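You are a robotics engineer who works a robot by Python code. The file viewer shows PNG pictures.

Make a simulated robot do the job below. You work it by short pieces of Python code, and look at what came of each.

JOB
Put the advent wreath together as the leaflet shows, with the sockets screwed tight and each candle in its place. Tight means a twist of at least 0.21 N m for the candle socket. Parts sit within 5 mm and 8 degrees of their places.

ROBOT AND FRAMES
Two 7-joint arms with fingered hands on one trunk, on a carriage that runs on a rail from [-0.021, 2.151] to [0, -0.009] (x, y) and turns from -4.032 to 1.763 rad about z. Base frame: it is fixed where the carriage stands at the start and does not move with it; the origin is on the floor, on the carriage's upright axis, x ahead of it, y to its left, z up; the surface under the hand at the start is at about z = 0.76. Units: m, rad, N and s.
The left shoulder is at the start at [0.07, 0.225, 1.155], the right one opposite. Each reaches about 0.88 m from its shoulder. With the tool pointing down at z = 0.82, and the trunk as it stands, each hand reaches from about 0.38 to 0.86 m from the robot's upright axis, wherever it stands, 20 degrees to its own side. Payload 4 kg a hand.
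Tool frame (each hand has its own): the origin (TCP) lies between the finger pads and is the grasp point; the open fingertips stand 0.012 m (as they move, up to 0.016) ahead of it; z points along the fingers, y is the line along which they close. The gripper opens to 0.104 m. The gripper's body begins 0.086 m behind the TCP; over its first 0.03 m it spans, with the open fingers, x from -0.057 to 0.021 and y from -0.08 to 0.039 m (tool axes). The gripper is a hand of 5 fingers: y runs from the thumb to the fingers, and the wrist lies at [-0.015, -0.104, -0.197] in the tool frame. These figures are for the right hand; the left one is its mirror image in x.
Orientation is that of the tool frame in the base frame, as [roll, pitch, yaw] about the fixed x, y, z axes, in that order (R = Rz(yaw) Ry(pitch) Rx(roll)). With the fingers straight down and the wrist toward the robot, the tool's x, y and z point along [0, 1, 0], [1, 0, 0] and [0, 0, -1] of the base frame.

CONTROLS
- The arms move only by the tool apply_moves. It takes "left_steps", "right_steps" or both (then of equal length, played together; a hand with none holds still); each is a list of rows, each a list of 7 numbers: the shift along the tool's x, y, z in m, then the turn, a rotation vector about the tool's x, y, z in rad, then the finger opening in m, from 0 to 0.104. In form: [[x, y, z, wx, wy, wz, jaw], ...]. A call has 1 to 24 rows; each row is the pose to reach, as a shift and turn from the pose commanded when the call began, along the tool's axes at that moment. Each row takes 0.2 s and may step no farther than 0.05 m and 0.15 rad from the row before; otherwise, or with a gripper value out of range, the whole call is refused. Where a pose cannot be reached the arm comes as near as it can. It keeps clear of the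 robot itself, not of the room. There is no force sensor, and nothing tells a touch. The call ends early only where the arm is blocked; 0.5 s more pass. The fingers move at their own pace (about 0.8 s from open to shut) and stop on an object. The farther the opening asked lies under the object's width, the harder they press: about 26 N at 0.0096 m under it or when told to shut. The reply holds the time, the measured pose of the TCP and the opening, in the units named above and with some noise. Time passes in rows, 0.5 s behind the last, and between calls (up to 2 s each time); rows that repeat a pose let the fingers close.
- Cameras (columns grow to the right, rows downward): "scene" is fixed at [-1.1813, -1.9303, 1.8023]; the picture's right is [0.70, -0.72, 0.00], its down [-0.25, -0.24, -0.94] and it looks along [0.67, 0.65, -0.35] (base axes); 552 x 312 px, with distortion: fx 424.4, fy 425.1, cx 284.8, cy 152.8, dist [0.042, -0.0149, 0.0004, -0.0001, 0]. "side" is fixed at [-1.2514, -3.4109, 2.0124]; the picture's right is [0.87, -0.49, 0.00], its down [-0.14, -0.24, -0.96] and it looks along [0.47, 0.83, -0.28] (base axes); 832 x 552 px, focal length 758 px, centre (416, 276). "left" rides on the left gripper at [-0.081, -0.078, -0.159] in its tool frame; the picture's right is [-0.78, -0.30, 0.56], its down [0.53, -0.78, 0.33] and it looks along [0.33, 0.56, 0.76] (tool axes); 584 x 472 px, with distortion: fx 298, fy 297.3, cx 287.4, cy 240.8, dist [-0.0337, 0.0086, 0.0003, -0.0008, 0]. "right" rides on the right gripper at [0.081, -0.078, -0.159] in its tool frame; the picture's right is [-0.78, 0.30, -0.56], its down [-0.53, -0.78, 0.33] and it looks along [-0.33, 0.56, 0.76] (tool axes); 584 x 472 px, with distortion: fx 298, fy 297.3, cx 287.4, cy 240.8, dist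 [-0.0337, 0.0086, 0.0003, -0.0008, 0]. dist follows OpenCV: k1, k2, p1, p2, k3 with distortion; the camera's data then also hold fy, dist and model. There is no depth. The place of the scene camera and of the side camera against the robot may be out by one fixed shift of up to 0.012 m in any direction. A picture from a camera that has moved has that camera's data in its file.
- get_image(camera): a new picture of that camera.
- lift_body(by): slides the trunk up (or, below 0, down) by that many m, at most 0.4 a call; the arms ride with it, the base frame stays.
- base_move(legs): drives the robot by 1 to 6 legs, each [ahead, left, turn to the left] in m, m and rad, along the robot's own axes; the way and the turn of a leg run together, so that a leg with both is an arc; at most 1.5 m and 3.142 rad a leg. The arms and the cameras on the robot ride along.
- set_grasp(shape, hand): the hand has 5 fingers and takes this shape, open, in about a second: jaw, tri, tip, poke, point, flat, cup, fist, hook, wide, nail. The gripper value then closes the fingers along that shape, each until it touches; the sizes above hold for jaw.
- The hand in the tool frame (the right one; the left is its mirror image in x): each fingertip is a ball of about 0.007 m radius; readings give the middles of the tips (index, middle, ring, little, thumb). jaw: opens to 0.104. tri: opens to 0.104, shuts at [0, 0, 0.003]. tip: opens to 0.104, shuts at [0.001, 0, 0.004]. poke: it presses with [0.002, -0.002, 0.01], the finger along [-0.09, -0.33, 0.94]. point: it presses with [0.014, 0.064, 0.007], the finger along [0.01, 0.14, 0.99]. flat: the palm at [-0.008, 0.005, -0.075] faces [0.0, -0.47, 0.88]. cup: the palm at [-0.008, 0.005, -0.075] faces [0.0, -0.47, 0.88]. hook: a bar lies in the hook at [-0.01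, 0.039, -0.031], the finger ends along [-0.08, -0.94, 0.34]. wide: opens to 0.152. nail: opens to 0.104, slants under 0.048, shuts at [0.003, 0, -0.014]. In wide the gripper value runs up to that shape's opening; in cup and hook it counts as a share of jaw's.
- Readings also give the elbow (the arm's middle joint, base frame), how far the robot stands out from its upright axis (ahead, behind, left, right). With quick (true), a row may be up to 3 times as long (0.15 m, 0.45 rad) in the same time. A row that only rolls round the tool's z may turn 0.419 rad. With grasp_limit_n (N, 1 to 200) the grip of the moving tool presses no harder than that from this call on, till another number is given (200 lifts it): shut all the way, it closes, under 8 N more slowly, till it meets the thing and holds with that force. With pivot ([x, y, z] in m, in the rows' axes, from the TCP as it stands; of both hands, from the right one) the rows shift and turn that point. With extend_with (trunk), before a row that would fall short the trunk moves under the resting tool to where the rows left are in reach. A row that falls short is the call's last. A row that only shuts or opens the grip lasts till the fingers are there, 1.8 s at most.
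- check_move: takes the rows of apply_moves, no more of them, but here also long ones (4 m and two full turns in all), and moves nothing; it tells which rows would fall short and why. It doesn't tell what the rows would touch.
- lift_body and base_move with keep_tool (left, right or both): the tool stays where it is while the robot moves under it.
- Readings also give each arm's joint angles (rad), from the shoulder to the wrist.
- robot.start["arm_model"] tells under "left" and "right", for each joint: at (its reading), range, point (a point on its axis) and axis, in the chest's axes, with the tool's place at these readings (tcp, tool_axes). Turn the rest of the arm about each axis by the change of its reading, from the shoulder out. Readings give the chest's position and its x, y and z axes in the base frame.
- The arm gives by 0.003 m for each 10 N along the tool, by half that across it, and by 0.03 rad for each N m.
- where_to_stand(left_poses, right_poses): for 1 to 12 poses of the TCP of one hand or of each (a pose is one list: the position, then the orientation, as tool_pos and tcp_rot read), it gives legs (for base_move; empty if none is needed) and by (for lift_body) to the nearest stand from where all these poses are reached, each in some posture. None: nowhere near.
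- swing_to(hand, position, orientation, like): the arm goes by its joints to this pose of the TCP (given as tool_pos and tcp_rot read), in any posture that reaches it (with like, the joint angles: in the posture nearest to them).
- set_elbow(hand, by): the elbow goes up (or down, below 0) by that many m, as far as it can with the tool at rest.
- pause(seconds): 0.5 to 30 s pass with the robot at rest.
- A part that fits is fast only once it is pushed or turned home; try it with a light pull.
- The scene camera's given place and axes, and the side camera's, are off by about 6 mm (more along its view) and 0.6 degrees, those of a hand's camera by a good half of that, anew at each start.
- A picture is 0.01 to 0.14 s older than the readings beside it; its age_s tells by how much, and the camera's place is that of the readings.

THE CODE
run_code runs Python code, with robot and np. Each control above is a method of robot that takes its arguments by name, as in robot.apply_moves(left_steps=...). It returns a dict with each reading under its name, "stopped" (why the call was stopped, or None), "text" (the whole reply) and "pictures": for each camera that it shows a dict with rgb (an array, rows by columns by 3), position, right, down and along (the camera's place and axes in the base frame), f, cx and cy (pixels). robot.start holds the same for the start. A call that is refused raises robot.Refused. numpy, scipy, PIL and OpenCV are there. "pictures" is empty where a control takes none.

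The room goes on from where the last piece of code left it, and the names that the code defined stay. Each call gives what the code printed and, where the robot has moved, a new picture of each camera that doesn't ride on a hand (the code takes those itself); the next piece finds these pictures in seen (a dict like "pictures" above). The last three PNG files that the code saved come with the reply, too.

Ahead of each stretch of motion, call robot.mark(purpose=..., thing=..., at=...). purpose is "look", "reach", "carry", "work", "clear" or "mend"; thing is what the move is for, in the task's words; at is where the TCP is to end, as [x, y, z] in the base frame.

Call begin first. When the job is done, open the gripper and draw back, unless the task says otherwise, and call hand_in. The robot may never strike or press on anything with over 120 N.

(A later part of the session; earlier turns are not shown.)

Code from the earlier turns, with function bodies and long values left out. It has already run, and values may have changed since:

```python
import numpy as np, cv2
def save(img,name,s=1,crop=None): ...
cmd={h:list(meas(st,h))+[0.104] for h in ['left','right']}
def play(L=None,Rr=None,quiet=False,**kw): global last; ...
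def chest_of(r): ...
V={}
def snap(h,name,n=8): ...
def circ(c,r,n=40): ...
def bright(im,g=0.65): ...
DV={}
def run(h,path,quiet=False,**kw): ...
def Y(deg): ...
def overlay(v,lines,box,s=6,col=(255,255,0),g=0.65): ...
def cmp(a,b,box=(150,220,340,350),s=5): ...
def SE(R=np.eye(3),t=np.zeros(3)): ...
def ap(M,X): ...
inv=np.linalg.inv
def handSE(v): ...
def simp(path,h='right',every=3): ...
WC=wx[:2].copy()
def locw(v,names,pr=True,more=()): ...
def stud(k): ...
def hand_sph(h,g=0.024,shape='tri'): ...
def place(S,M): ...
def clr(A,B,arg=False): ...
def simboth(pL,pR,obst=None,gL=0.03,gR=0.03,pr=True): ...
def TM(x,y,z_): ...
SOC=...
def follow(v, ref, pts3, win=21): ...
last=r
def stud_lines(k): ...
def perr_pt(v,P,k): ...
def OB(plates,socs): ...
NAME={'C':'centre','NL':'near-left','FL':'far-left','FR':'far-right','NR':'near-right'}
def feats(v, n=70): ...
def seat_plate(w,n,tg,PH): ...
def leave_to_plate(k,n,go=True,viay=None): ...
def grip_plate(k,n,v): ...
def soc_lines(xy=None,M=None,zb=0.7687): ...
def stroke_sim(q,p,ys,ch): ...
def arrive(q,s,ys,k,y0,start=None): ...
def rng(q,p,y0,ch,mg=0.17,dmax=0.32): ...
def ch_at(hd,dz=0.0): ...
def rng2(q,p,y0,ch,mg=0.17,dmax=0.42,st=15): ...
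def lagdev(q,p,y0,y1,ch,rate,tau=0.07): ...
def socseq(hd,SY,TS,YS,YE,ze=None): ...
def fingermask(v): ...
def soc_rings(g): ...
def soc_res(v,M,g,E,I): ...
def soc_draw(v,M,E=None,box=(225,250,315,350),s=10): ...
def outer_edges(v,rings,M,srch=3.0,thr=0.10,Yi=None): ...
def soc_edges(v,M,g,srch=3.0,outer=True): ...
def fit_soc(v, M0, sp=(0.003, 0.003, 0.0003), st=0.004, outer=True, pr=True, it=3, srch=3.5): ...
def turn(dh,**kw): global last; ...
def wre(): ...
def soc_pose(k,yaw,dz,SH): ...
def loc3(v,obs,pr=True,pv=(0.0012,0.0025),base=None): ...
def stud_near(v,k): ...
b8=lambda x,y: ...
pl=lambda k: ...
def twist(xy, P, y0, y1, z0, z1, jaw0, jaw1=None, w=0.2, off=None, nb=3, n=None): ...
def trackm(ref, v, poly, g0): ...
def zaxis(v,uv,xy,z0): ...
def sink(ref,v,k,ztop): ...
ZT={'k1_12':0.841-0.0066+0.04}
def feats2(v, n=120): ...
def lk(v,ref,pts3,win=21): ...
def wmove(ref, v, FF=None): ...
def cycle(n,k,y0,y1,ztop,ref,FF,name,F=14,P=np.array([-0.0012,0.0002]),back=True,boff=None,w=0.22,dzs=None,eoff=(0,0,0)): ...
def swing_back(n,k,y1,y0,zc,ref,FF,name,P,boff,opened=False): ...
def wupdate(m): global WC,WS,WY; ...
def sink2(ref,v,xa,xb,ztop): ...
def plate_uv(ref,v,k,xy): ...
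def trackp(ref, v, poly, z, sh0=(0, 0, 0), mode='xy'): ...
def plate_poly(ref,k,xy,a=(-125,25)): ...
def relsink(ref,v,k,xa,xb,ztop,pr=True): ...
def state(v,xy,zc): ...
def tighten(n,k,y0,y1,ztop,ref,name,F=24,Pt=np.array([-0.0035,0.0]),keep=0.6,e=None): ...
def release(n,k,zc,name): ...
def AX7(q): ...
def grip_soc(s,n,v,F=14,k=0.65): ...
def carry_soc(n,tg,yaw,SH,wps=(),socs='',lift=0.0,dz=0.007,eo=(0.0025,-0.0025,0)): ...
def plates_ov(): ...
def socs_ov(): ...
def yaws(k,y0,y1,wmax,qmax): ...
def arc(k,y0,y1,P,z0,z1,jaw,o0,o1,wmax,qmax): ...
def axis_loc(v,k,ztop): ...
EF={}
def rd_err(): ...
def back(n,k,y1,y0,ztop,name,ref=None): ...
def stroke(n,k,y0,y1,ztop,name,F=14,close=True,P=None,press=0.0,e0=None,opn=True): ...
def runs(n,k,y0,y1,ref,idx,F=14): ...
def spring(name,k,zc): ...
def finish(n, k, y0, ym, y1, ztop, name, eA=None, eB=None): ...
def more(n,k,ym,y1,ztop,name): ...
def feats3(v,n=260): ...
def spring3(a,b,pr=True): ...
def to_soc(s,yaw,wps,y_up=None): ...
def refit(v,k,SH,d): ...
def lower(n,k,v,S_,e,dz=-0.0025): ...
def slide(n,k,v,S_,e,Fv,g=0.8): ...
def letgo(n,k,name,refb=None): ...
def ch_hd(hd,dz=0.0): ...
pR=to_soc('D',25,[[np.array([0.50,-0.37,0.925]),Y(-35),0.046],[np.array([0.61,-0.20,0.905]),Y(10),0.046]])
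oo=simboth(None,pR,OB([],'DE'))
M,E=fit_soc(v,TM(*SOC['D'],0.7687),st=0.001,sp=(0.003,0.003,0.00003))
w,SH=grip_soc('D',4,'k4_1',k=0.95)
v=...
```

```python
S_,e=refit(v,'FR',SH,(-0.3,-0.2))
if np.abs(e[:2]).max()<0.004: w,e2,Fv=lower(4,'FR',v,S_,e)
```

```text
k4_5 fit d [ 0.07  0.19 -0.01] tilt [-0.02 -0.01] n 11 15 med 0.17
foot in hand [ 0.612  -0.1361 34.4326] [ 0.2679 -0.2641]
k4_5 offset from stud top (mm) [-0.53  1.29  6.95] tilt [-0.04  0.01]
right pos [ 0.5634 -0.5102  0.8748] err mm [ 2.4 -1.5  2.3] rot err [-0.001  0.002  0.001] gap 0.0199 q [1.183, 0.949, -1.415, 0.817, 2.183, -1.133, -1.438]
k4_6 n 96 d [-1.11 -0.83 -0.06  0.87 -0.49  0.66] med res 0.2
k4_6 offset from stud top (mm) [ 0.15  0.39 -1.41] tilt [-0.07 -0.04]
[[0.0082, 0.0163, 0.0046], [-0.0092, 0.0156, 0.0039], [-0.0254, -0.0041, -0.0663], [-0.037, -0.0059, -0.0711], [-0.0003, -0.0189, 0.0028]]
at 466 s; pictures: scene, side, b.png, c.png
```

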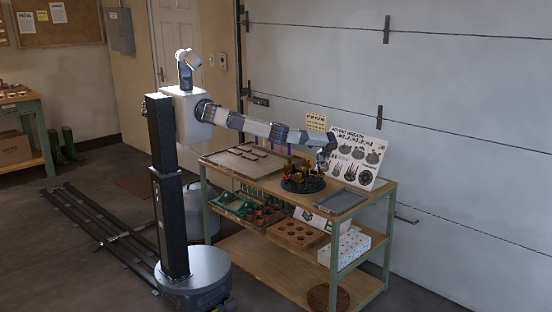

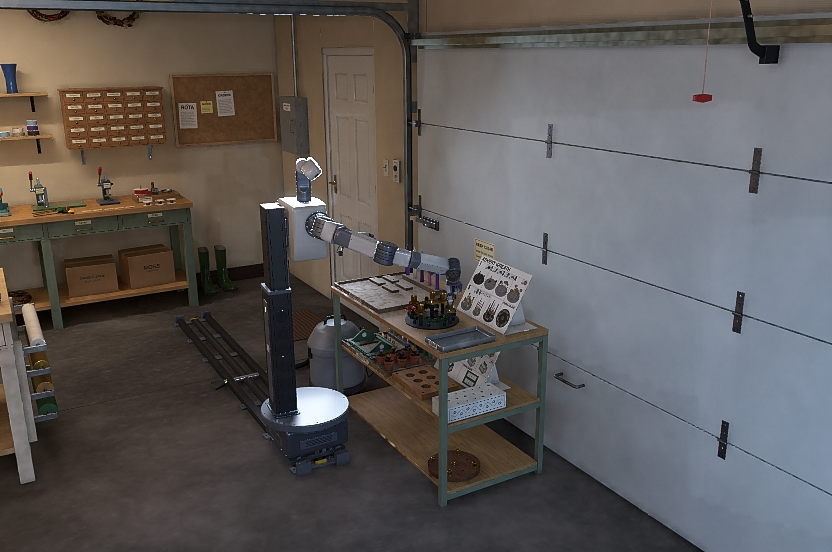

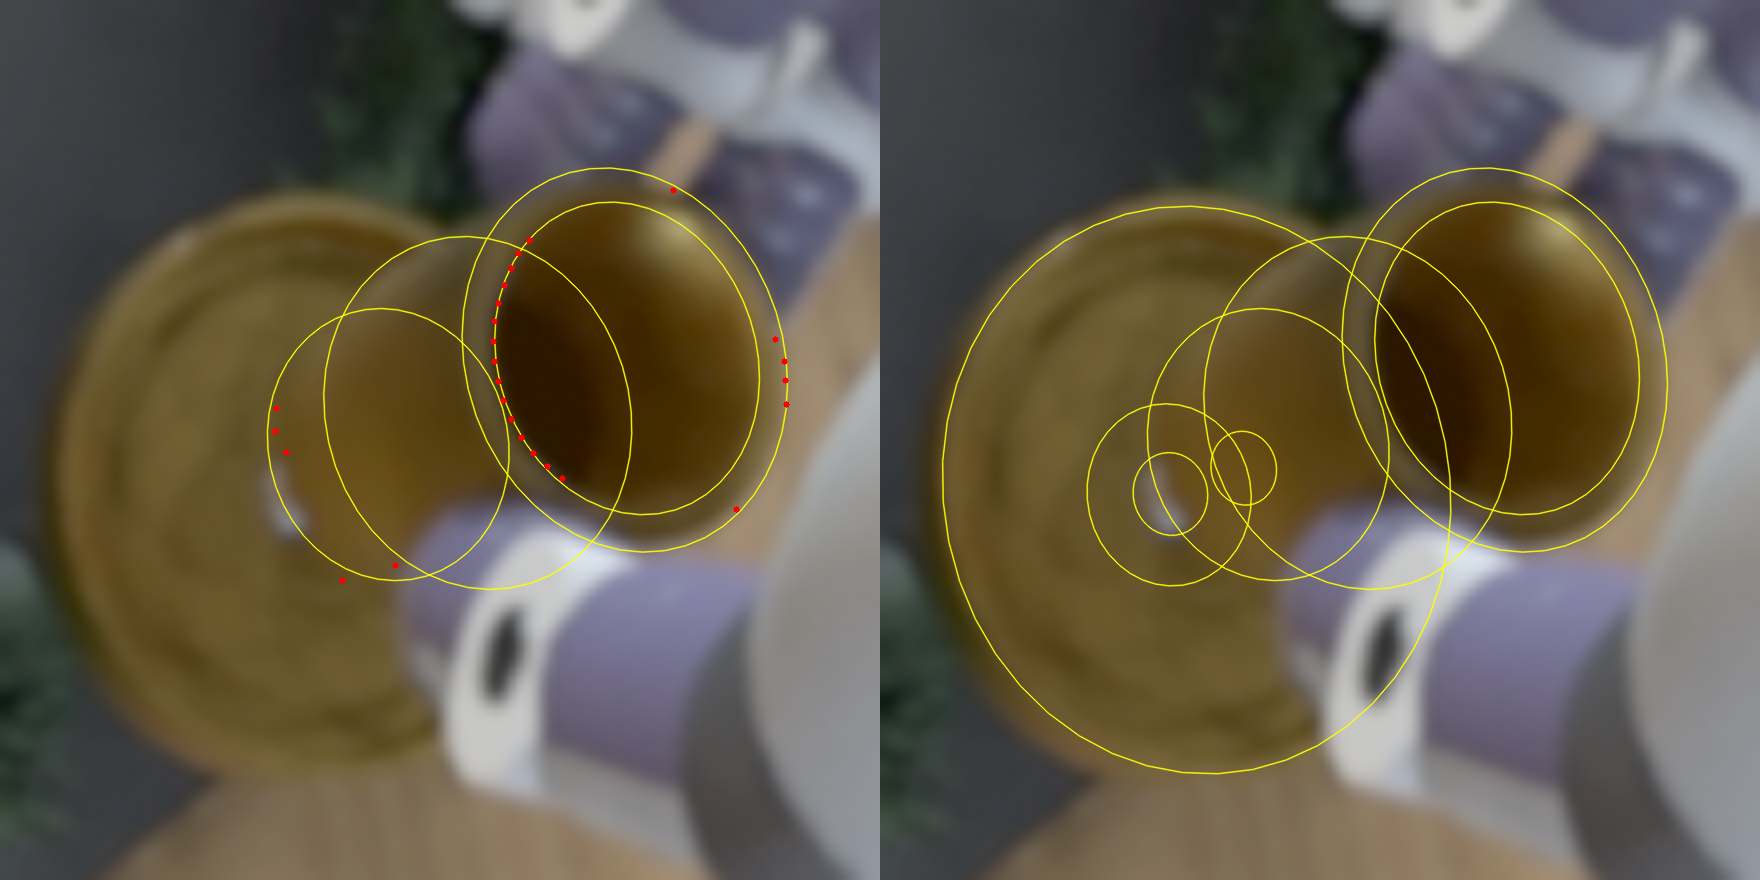

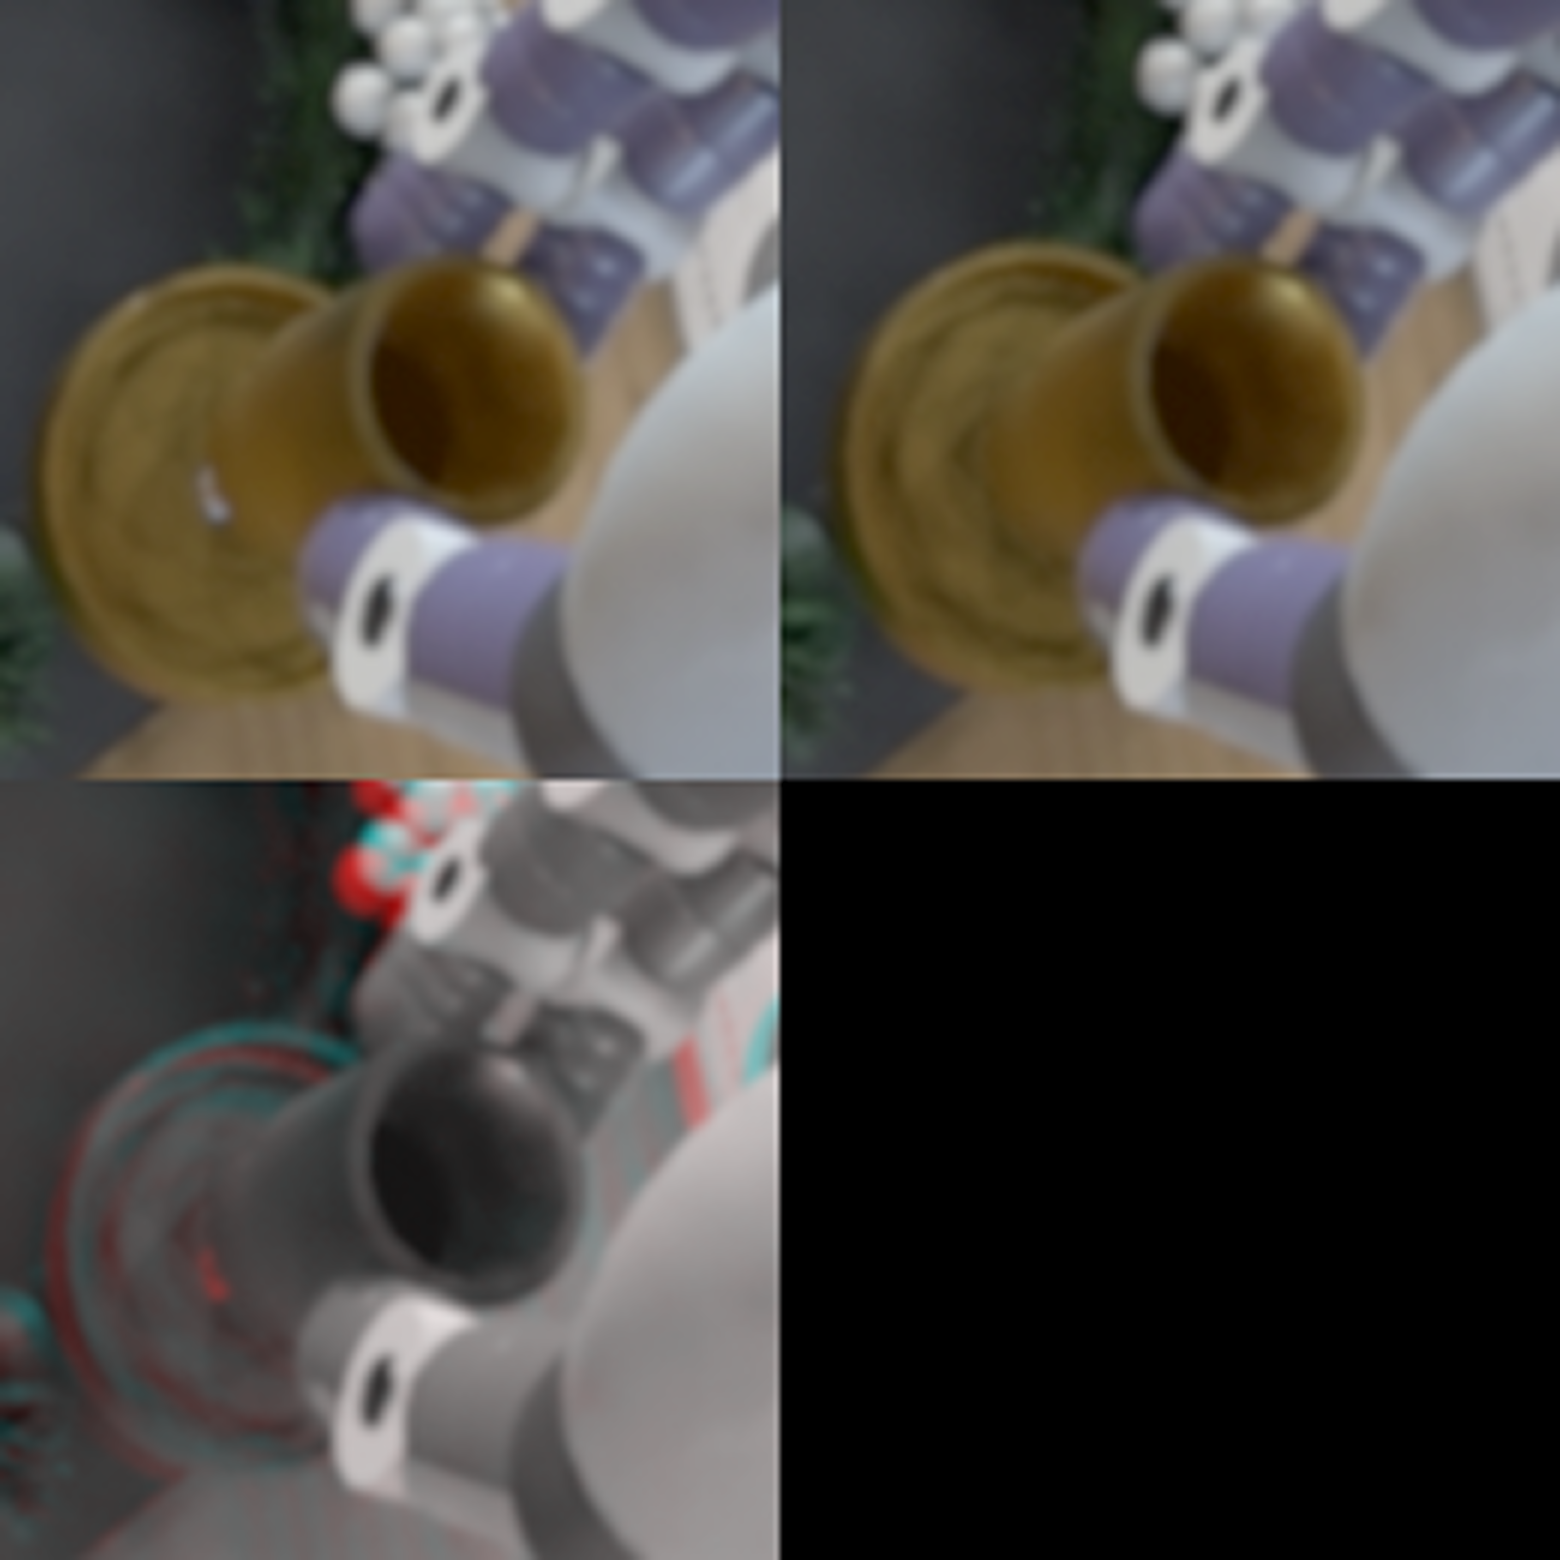

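```python
w,e3=slide(4,'FR','k4_6',S_,e2-np.array([0,0,-0.001]),Fv)
k='FR'
for y1 in (-105,-115,-125):
    o=stroke_sim(np.array(last['right_joint angles']),stud(k)+[0,0,0.025],np.arange(55,y1-1,-5),chest_of(last));print(y1,'min |q6| %.2f'%min(abs(x[1][5]) for x in o),np.round(o[-1][1],2),np.round(o[-1][4],2))
```

```text
right pos [ 0.5644 -0.5114  0.8691] err mm [ 3.5 -2.3  5.2] rot err [ 0.    -0.004  0.001] gap 0.0199 q [1.168, 0.939, -1.407, 0.794, 2.19, -1.131, -1.459]
k4_7 n 92 d [ 2.04  0.11 -0.62 -0.22 -0.77  0.86] med res 0.12
k4_7 offset from stud top (mm) [ 0.16 -0.07 -6.51] tilt [0.15 0.01]
[[0.0082, 0.0163, 0.0046], [-0.0092, 0.0156, 0.0039], [-0.0254, -0.0041, -0.0663], [-0.037, -0.0059, -0.0711], [0.0002, -0.02, 0.0027]] [ 3.19 -2.16  5.04]
axis [ 0.7298 -0.1324  7.9262]
-105 min |q6| 0.51 [ 1.28  0.75 -1.61  1.1   0.94 -1.62  2.18] [ 0.28 -0.47  1.16]
-115 min |q6| 0.51 [ 1.28  0.69 -1.58  0.98  0.99 -1.69  2.26] [ 0.29 -0.45  1.16]
-125 min |q6| 0.51 [ 1.27  0.63 -1.56  0.84  1.03 -1.74  2.34] [ 0.3  -0.44  1.15]
at 468 s; pictures: scene, side, c.png
```

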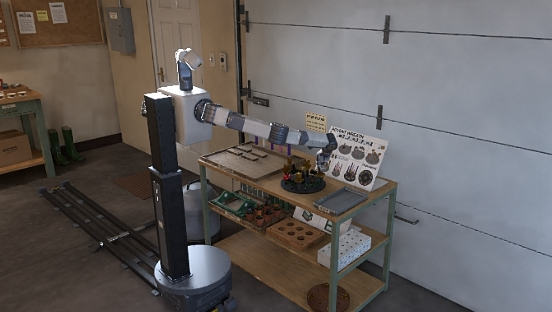

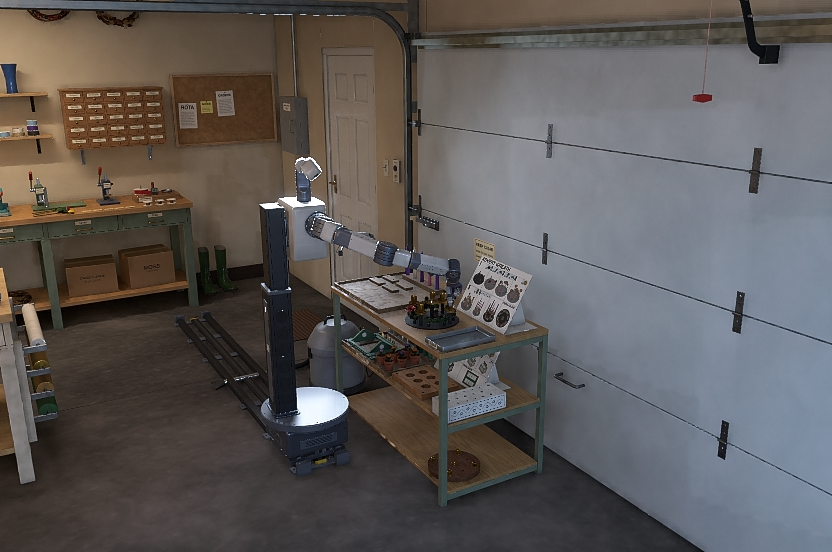

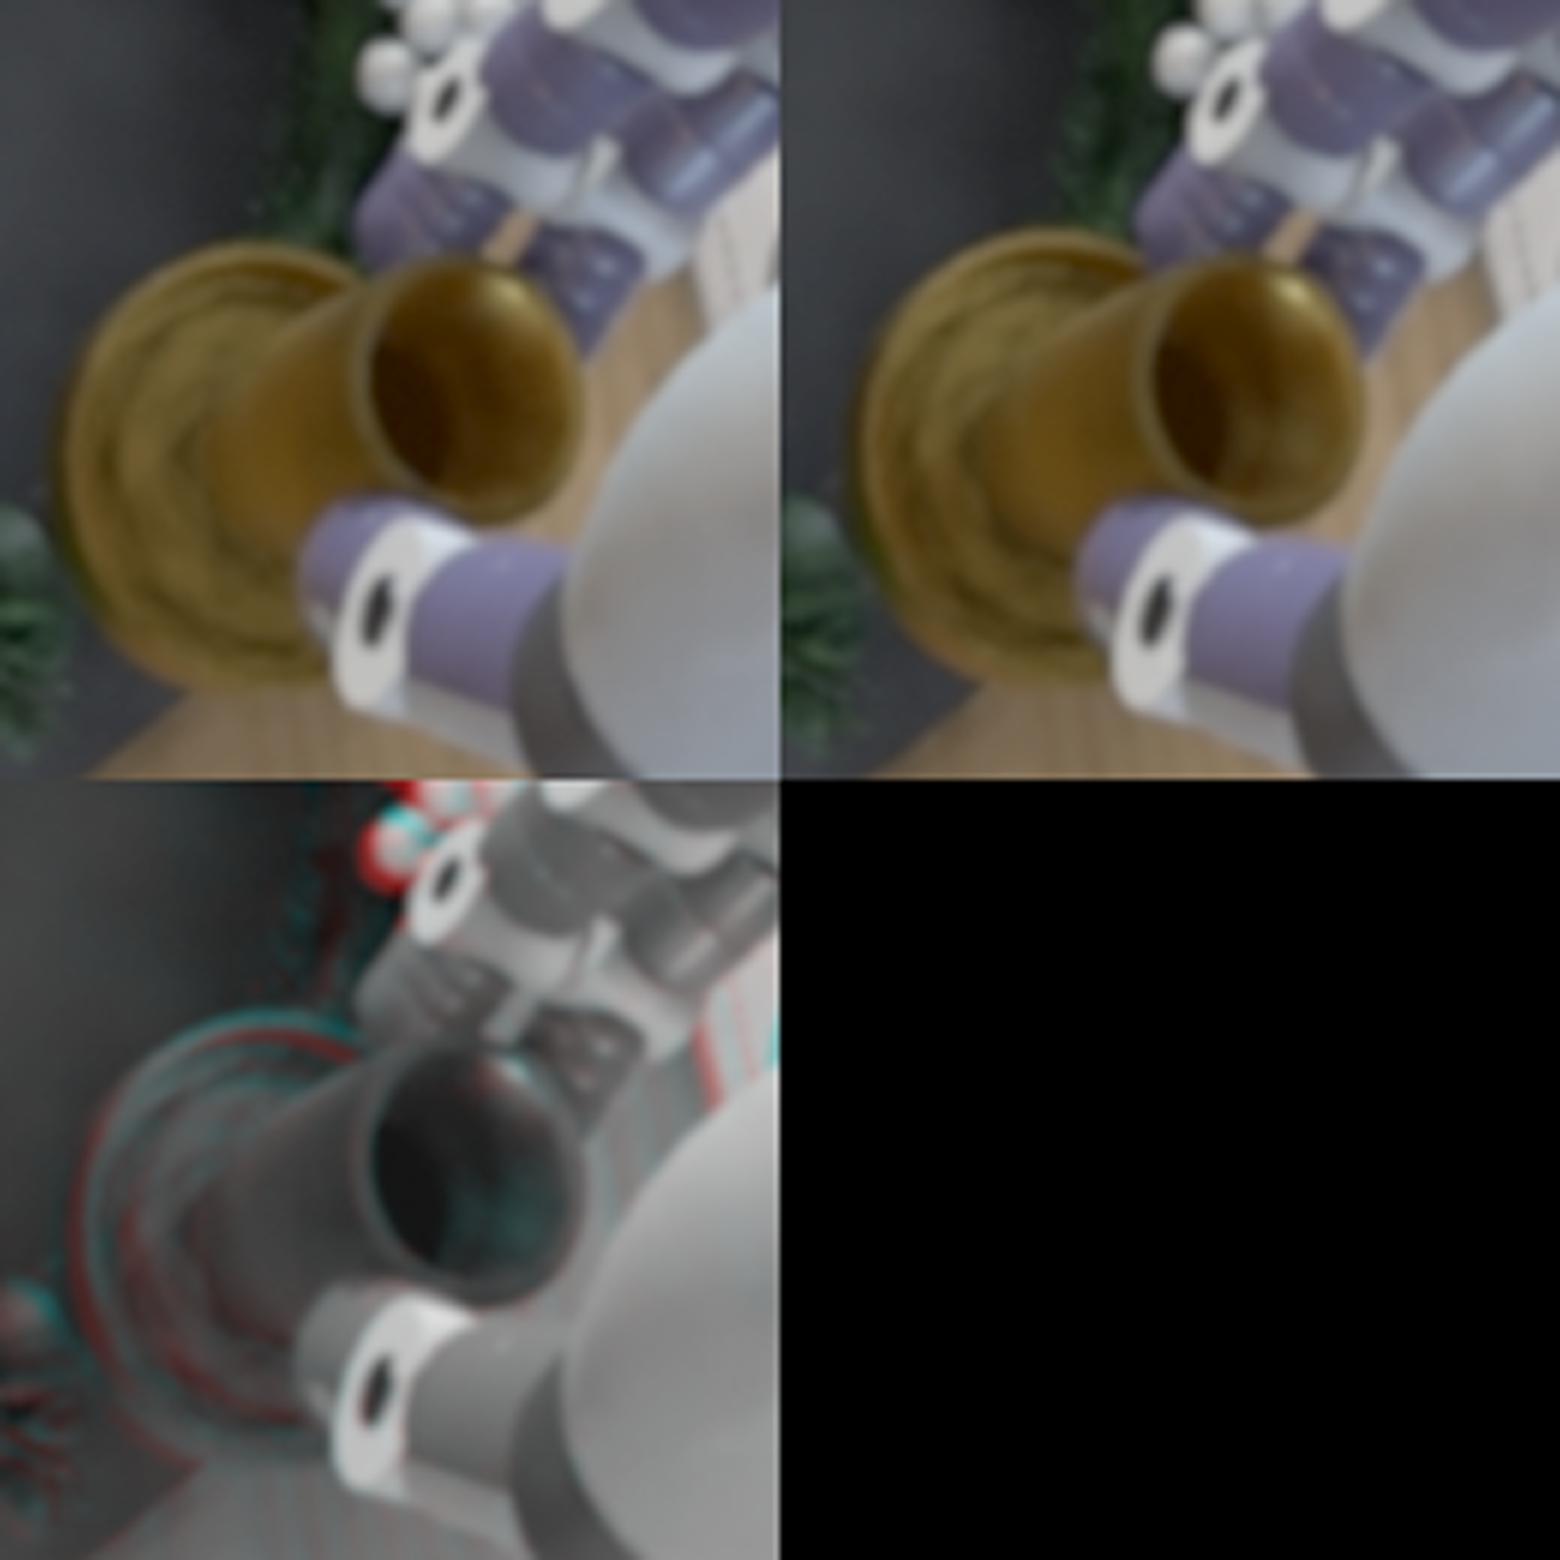

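```python
e0=np.array([0.003,-0.002,0.0022]);EF[k,55]=e0.copy();EF[k,-120]=np.array([0.0025,-0.003,0.002])
r=stroke(4,k,55,-120,0.8755,'k4_8',close=False,P=np.array([0.0004,0.0]),press=0.0025,e0=e0)
if not r['stopped']: back(4,k,-120,55,0.8744,'k4_8');ZT['k4_8']=0.8744
save(np.hstack([bright(V['k4_8a']['rgb']),bright(V['k4_8']['rgb'])]),'a.png')
DV8=DV['k4_8'].copy();follow('k4_8','k4_7',Fv);sink('k4_7','k4_8',k,0.875);DV['k4_8']=DV8
```

```text
right pos [ 0.5636 -0.511   0.8677] err mm [ 3.  -3.3  2.8] rot err [-0.001  0.     0.001] gap 0.0204 q [1.292, 0.668, -1.595, 0.935, 1.03, -1.719, 2.313]
rows 15 tips [[8.2, 16.3, 4.6], [-9.2, 15.6, 3.9], [0.0, -18.6, 3.3]]
spring mrad [ 2.8 -0.8 -0.4] about hand axis -0.8 shift [ 0.7 -1.1  2.2] free err [ 2.  -2.3  1.7] n 32
right pos [ 0.563  -0.509   0.8655] err mm [ 4.6 -1.5  0.5] rot err [ 0.007 -0.002 -0.002] gap 0.044 q [1.119, 0.941, -1.309, 0.808, 2.128, -1.145, -1.438]
k4_8 camera shift [0.08 0.06 0.  ] n 17 22
axis in hand [-1.43 -0.04 -0.73] err [ 3.9 -2.6  1.5] elbow [0.2182, -0.5116, 1.1471]
k4_8 n 93 d [-1.31  0.49  1.32  0.85  0.93 -0.22] med res 0.12
sink k4_7->k4_8 dz -0.33 mm off-line px [-0.05 -0.14] res 1.0 scale 0.013
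at 475 s; pictures: scene, side, b.png, a.png
```

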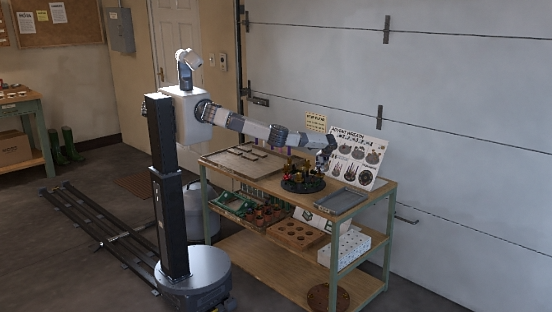

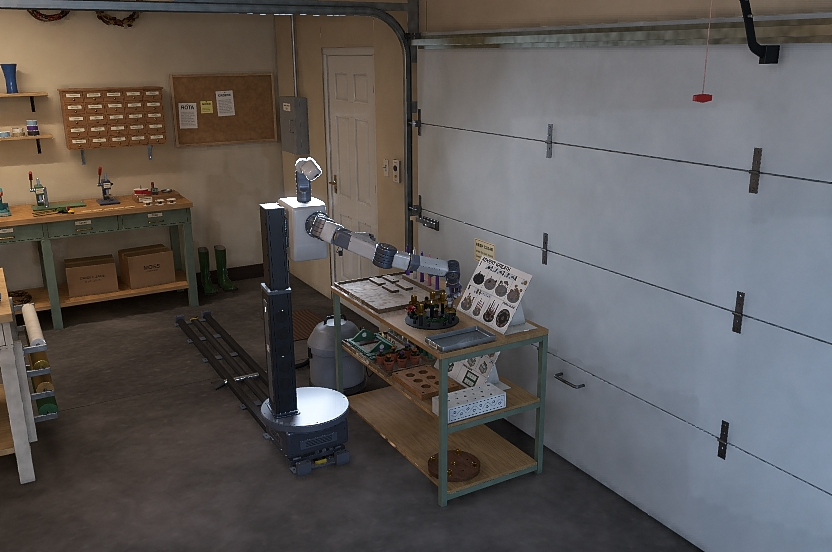

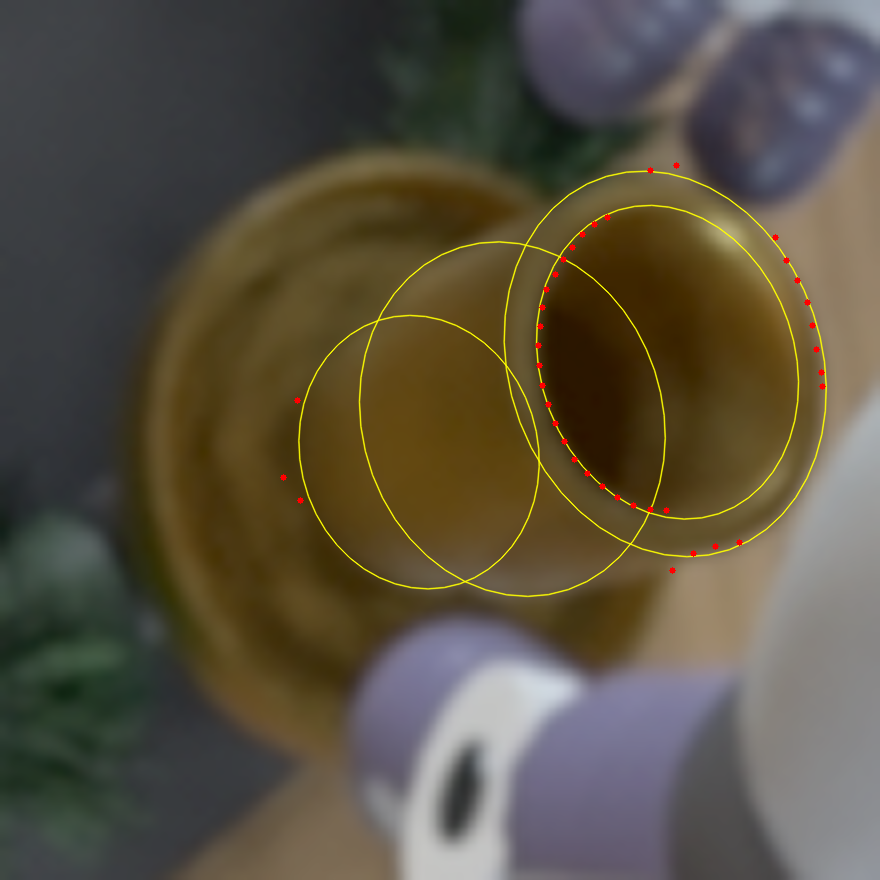

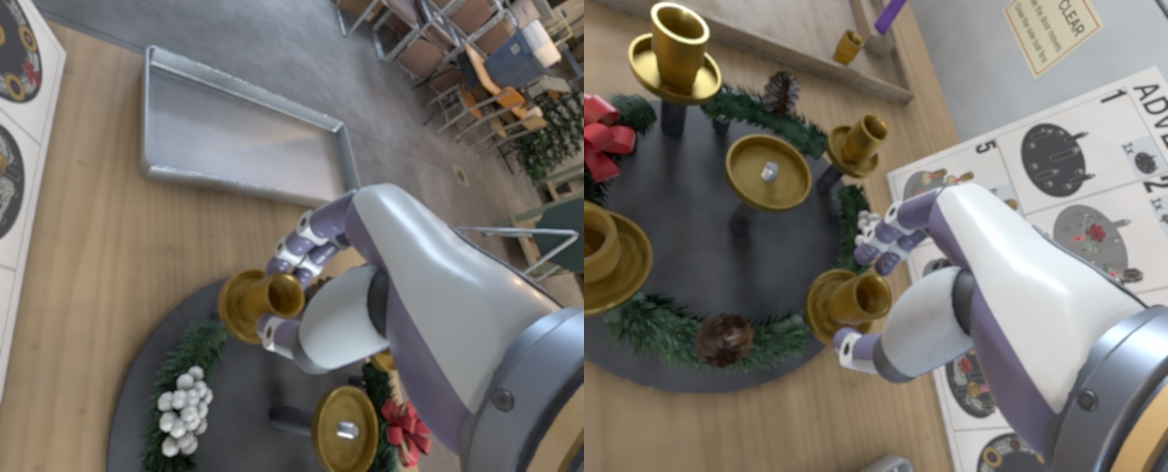

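```python
ref,ok=runs(4,'FR',55,-120,'k4_8',(9,10,11,12,13));print(ref,ok,{a:round(float(z),5) for a,z in ZT.items() if a[:2]=='k4'})
wmove('k4_8',ref)
save(cmp('k4_8',ref,(205,230,335,360),6),'c.png')
```

```text
right pos [ 0.5656 -0.5133  0.8648] err mm [ 2.4 -3.9  0.1] rot err [-0.011 -0.003  0.003] gap 0.0205 q [1.206, 0.651, -1.412, 0.909, 0.878, -1.761, 2.267]
rows 15 tips [[8.3, 14.9, 2.8], [-8.8, 17.5, 3.5], [0.3, -19.2, 3.0]]
spring mrad [ 9.4 -5.2  1.5] about hand axis -1.9 shift [ 0.3 -1.1 -0.4] free err [ 3.9 -3.9  1.7] n 34
right pos [ 0.5622 -0.5082  0.8682] err mm [ 4.8 -1.3  3.1] rot err [ 0.006 -0.003  0.001] gap 0.0448 q [1.093, 0.942, -1.248, 0.822, 2.084, -1.161, -1.424]
k4_9 n 97 d [ 2.02  0.01  0.54  1.47 -0.32 -2.14] med res 0.11
axis in hand [-2.58 -0.2   1.82] err [ 3.9 -2.4  3.3] elbow [0.2168, -0.5104, 1.1409]
rel k4_8->k4_9 dz -0.46 mm plate shift [-0.11 -0.15] rim shift [-0.44 -0.2 ] off-line [0.   0.01] res 0.7 1.1
sink k4_8->k4_9 dz -0.76 mm off-line px [-0.03 -0.09] res 0.6 scale -0.020
right pos [ 0.5662 -0.5113  0.8663] err mm [ 3.6 -2.3  2.1] rot err [-0.005 -0.003  0.002] gap 0.0201 q [1.148, 0.641, -1.286, 0.911, 0.782, -1.794, 2.239]
rows 15 tips [[8.3, 14.9, 4.3], [-8.6, 18.9, 3.9], [-0.6, -18.8, 3.6]]
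spring mrad [ 1.9  0.1 -3.3] about hand axis -2.6 shift [ 0.2 -0.9 -0.1] free err [ 4.  -3.1  1.2] n 37
right pos [ 0.5613 -0.5074  0.8652] err mm [ 3.9 -0.3  2.5] rot err [ 0.003 -0.004  0.004] gap 0.0441 q [1.059, 0.941, -1.183, 0.833, 2.037, -1.171, -1.415]
k4_10 n 72 d [-2.69 -0.59 -1.28 -1.86 -0.34 -0.07] med res 0.08
axis in hand [-3.8   0.32 -0.87] err [ 2.7 -1.9  2.4] elbow [0.2142, -0.5094, 1.1385]
rel k4_9->k4_10 dz -0.61 mm plate shift [0.08 0.08] rim shift [-0.4   0.17] off-line [0.08 0.24] res 1.1 1.4
sink k4_9->k4_10 dz -0.53 mm off-line px [0.15 0.43] res 1.2 scale -0.009
right pos [ 0.5647 -0.5114  0.8658] err mm [ 2.5 -2.4  1.9] rot err [-0.007 -0.005 -0.001] gap 0.0201 q [1.094, 0.63, -1.159, 0.922, 0.681, -1.829, 2.21]
rows 15 tips [[9.3, 15.5, 4.8], [-10.4, 16.8, 4.5], [-0.4, -20.4, 2.8]]
spring mrad [ 2.4 -3.  -0.7] about hand axis -2.4 shift [ 0.3 -0.9 -0.9] free err [ 3.2 -2.6  1.8] n 34
right pos [ 0.5616 -0.51    0.8646] err mm [ 2.9 -2.4  1.6] rot err [ 0.006 -0.002 -0.002] gap 0.0444 q [1.028, 0.922, -1.11, 0.806, 1.986, -1.192, -1.412]
k4_11 n 95 d [ 0.63 -0.09  0.68  0.67 -0.02  2.64] med res 0.08
axis in hand [-2.09  1.24  0.07] err [ 2.3 -3.2  2.5] elbow [0.2166, -0.507, 1.1342]
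rel k4_10->k4_11 dz -0.70 mm plate shift [-0.01 -0.1 ] rim shift [-0.55 -0.04] off-line [0.08 0.22] res 1.1 1.3
sink k4_10->k4_11 dz -0.78 mm off-line px [0.02 0.07] res 1.0 scale 0.002
right pos [ 0.5649 -0.5124  0.864 ] err mm [ 2.6 -3.2  1. ] rot err [-0.006 -0.003  0.007] gap 0.0212 q [1.082, 0.625, -1.131, 0.916, 0.654, -1.831, 2.19]
rows 15 tips [[9.0, 15.2, 4.2], [-9.8, 16.7, 3.8], [-1.5, -19.1, 1.9]]
spring mrad [ 5.4 -5.7  3.3] about hand axis -0.8 shift [ 0.4 -1.1 -1. ] free err [ 4.1 -1.9  2.8] n 37
right pos [ 0.5635 -0.5074  0.8647] err mm [ 4.5 -1.1  2.5] rot err [ 0.003  0.    -0.001] gap 0.0446 q [1.033, 0.92, -1.105, 0.812, 1.977, -1.197, -1.401]
k4_12 n 95 d [ 0.05  0.2  -0.44 -0.38  1.72 -0.46] med res 0.09
axis in hand [-1.93 -1.52  0.69] err [ 3.7 -2.2  3.2] elbow [0.2179, -0.507, 1.1307]
rel k4_11->k4_12 dz -0.27 mm plate shift [-0.23  0.07] rim shift [-0.44  0.17] off-line [0.07 0.19] res 0.8 1.3
sink k4_11->k4_12 dz -0.59 mm off-line px [0.13 0.38] res 0.9 scale 0.011
right pos [ 0.5647 -0.5123  0.8634] err mm [ 2.7 -2.7  1.3] rot err [ 0.002  0.    -0.   ] gap 0.0216 q [1.079, 0.618, -1.114, 0.902, 0.649, -1.834, 2.183]
rows 15 tips [[9.2, 15.6, 2.2], [-7.4, 17.3, 4.3], [-0.8, -19.5, 0.6]]
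spring mrad [ 0.7  0.9 -4.2] about hand axis -2.8 shift [ 0.2 -0.4 -0.4] free err [ 3.1 -2.5  1.7] n 39
right pos [ 0.5613 -0.5093  0.8642] err mm [ 3.6 -2.1  3.1] rot err [ 0.003 -0.002  0.   ] gap 0.0456 q [1.033, 0.927, -1.126, 0.82, 1.997, -1.185, -1.41]
k4_13 n 96 d [-0.59  0.44  0.5  -0.11 -0.83  0.03] med res 0.06
axis in hand [-3.25 -0.11  0.69] err [ 3.1 -1.7  3.9] elbow [0.2167, -0.5081, 1.135]
rel k4_12->k4_13 dz -1.05 mm plate shift [0.14 0.04] rim shift [-0.6  -0.28] off-line [-0.11 -0.33] res 0.9 1.4
sink k4_12->k4_13 dz -0.95 mm off-line px [-0.06 -0.17] res 0.7 scale -0.021
k4_13 True {'k4_8': 0.8744, 'k4_9': 0.87379, 'k4_10': 0.87322, 'k4_11': 0.87248, 'k4_12': 0.87206, 'k4_13': 0.87106}
wreath moved k4_8->k4_13 [-0.01 -0.13] mm 0.05 deg n 42 55
at 520 s; pictures: scene, side, c.png
```

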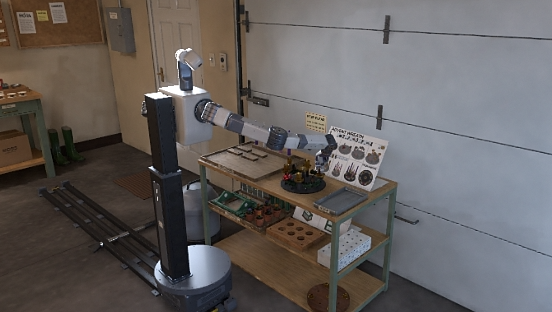

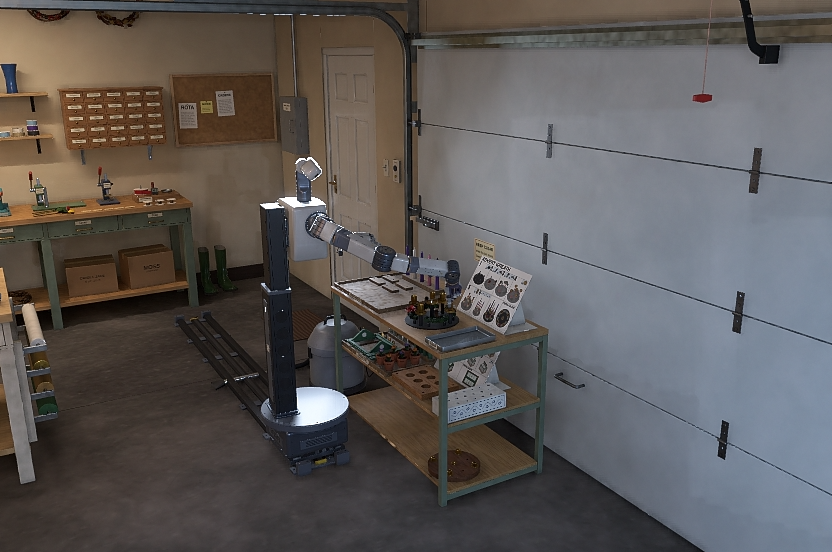

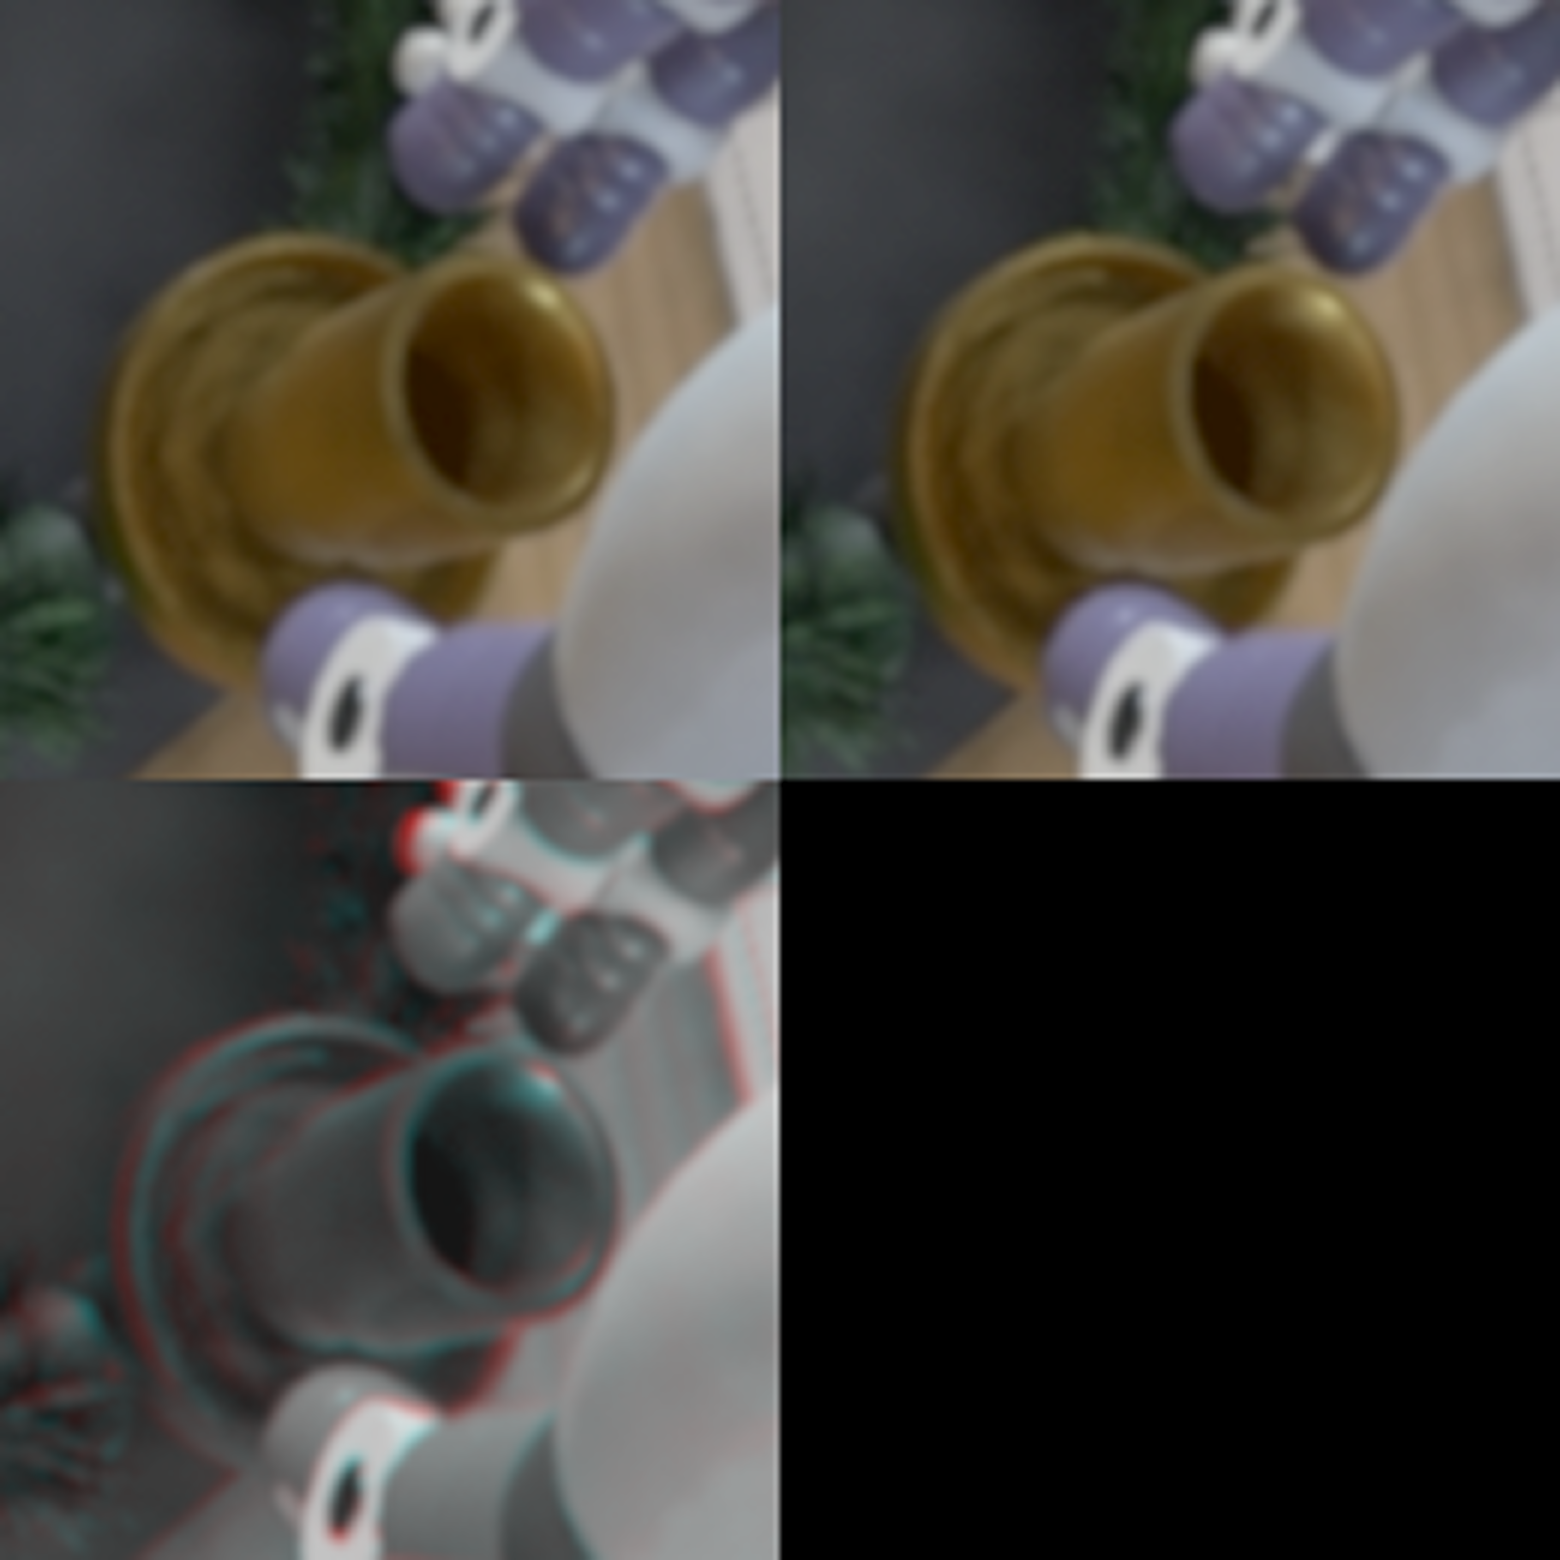

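```python
EF['FR',55]=np.array([0.0032,-0.002,0.003])
r=finish(4,'FR',55,-5,-85,0.8713,'t4')
save(np.hstack([overlay(v_,[],(205,240,325,360),5) for v_ in ('k4_13a','t4ma','t4a')]),'a.png')
```

```text
right pos [ 0.5629 -0.5069  0.8633] err mm [ 2.6 -0.7  2. ] rot err [-0.003 -0.006  0.005] gap 0.0218 q [1.021, 1.155, -1.342, 1.414, 1.143, -0.644, 0.401]
rows 6 tips [[8.2, 14.8, 4.3], [-8.0, 18.0, 3.8], [-0.1, -18.6, 2.6]]
right pos [ 0.5697 -0.5155  0.8617] err mm [ 7.2 -7.2 -0. ] rot err [ 0.002 -0.009  0.002] gap 0.0153 q [1.038, 0.836, -1.236, 1.274, 0.625, -1.56, 1.855]
rows 11 tips [[7.3, 8.6, 2.3], [-9.9, 13.4, 1.4], [12.0, 2.1, -3.6]]
at 526 s; pictures: scene, side, a.png
```

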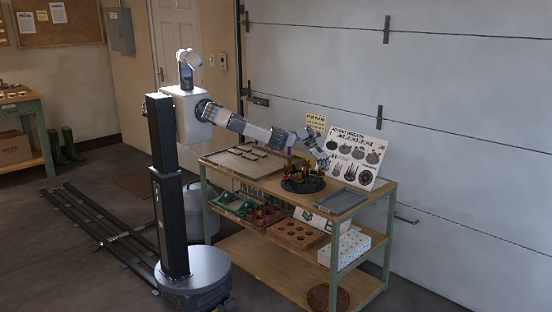

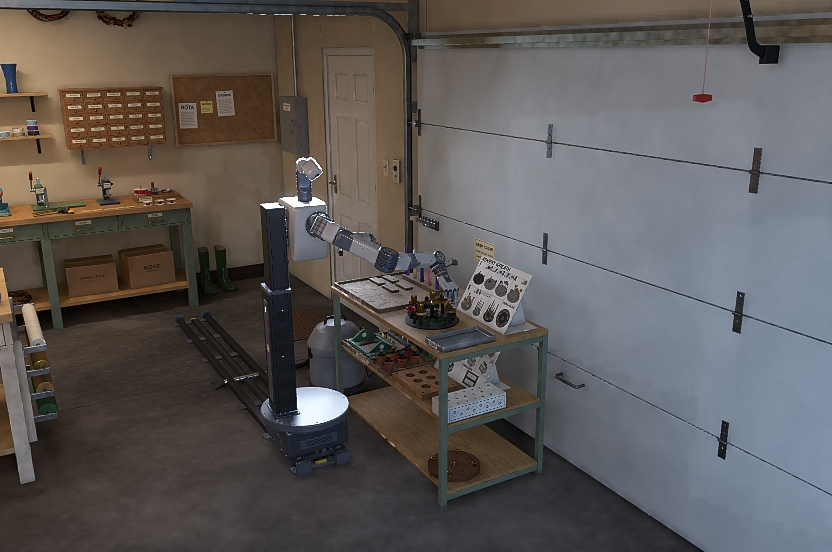

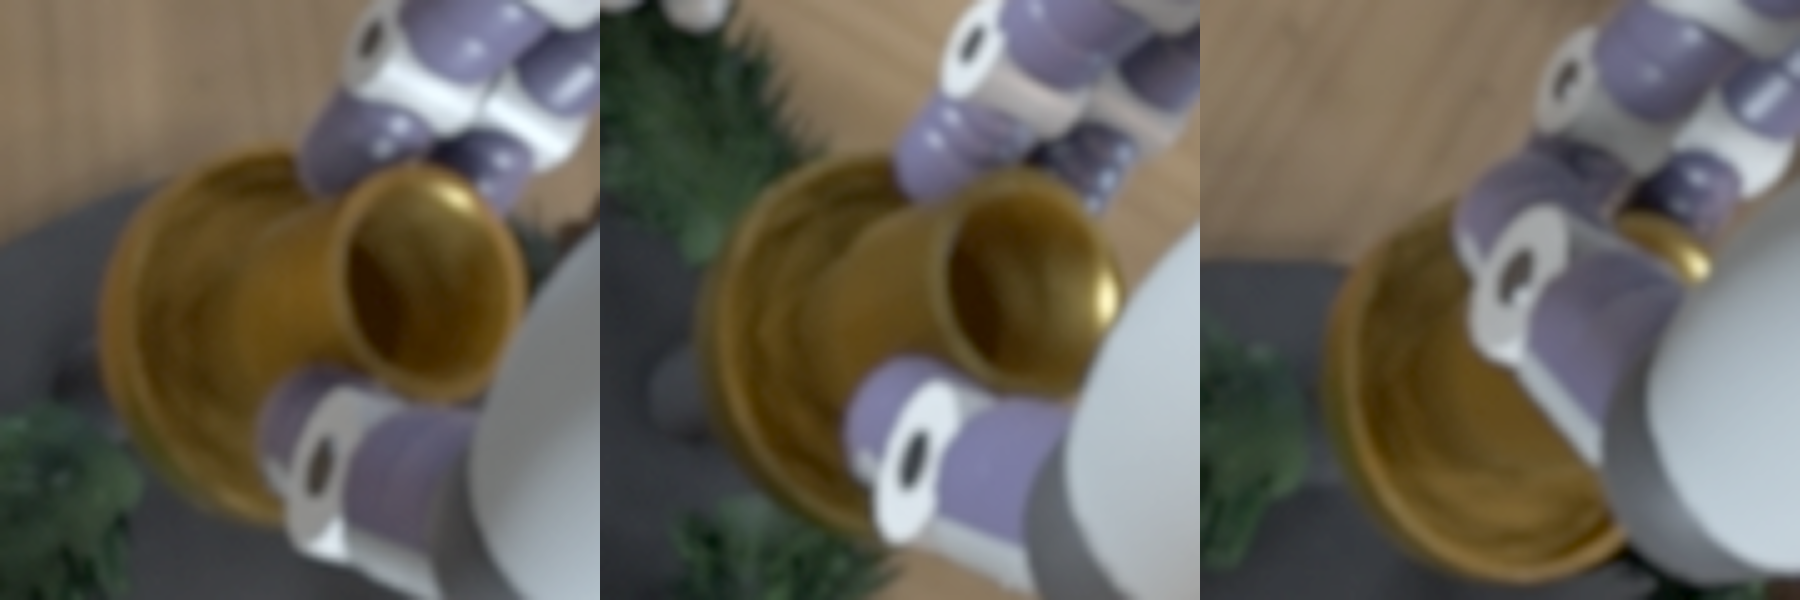

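```python
c=cmd['right'];robot.mark(purpose='mend',thing='regrip candle socket 4 after the thumb rolled off',at=c[0].round(3).tolist())
r=play(Rr=[[c[0],c[1],0.046]]);snap('right','t4b',12);print(r['right_fingertips'])
locw('t4b',[]);save(overlay('t4b',plates_ov()+socs_ov()+sum([stud_lines(j)[:1] for j in NAME],[])+[circ([*WC,0.766],0.1327,80)]+soc_lines(M=TM(*stud('FR')[:2],0.8311))[2:],(0,0,584,472),3),'a.png')
print(np.round((handSE('t4b')[:3,3]-c[0])*1e3,1),DV['t4b'])
```

```text
right pos [ 0.5664 -0.5106  0.8632] err mm [ 3.9 -2.3  1.5] rot err [ 0.006 -0.001  0.002] gap 0.0464 q [1.037, 0.838, -1.236, 1.281, 0.634, -1.567, 1.854]
[[0.0089, 0.0295, 0.0047], [-0.0097, 0.0296, 0.004], [-0.0242, -0.0066, -0.0556], [-0.0358, -0.0079, -0.0619], [-0.0002, -0.0318, 0.0033]]
t4b dv [-0.44  0.3   0.47  0.36 -1.71  1.16] res [] edge 24 0.2
[ 4.4 -2.8  0.8] [-0.0004  0.0003  0.0005  0.0004 -0.0017  0.0012]
at 528 s; pictures: scene, side, a.png
```

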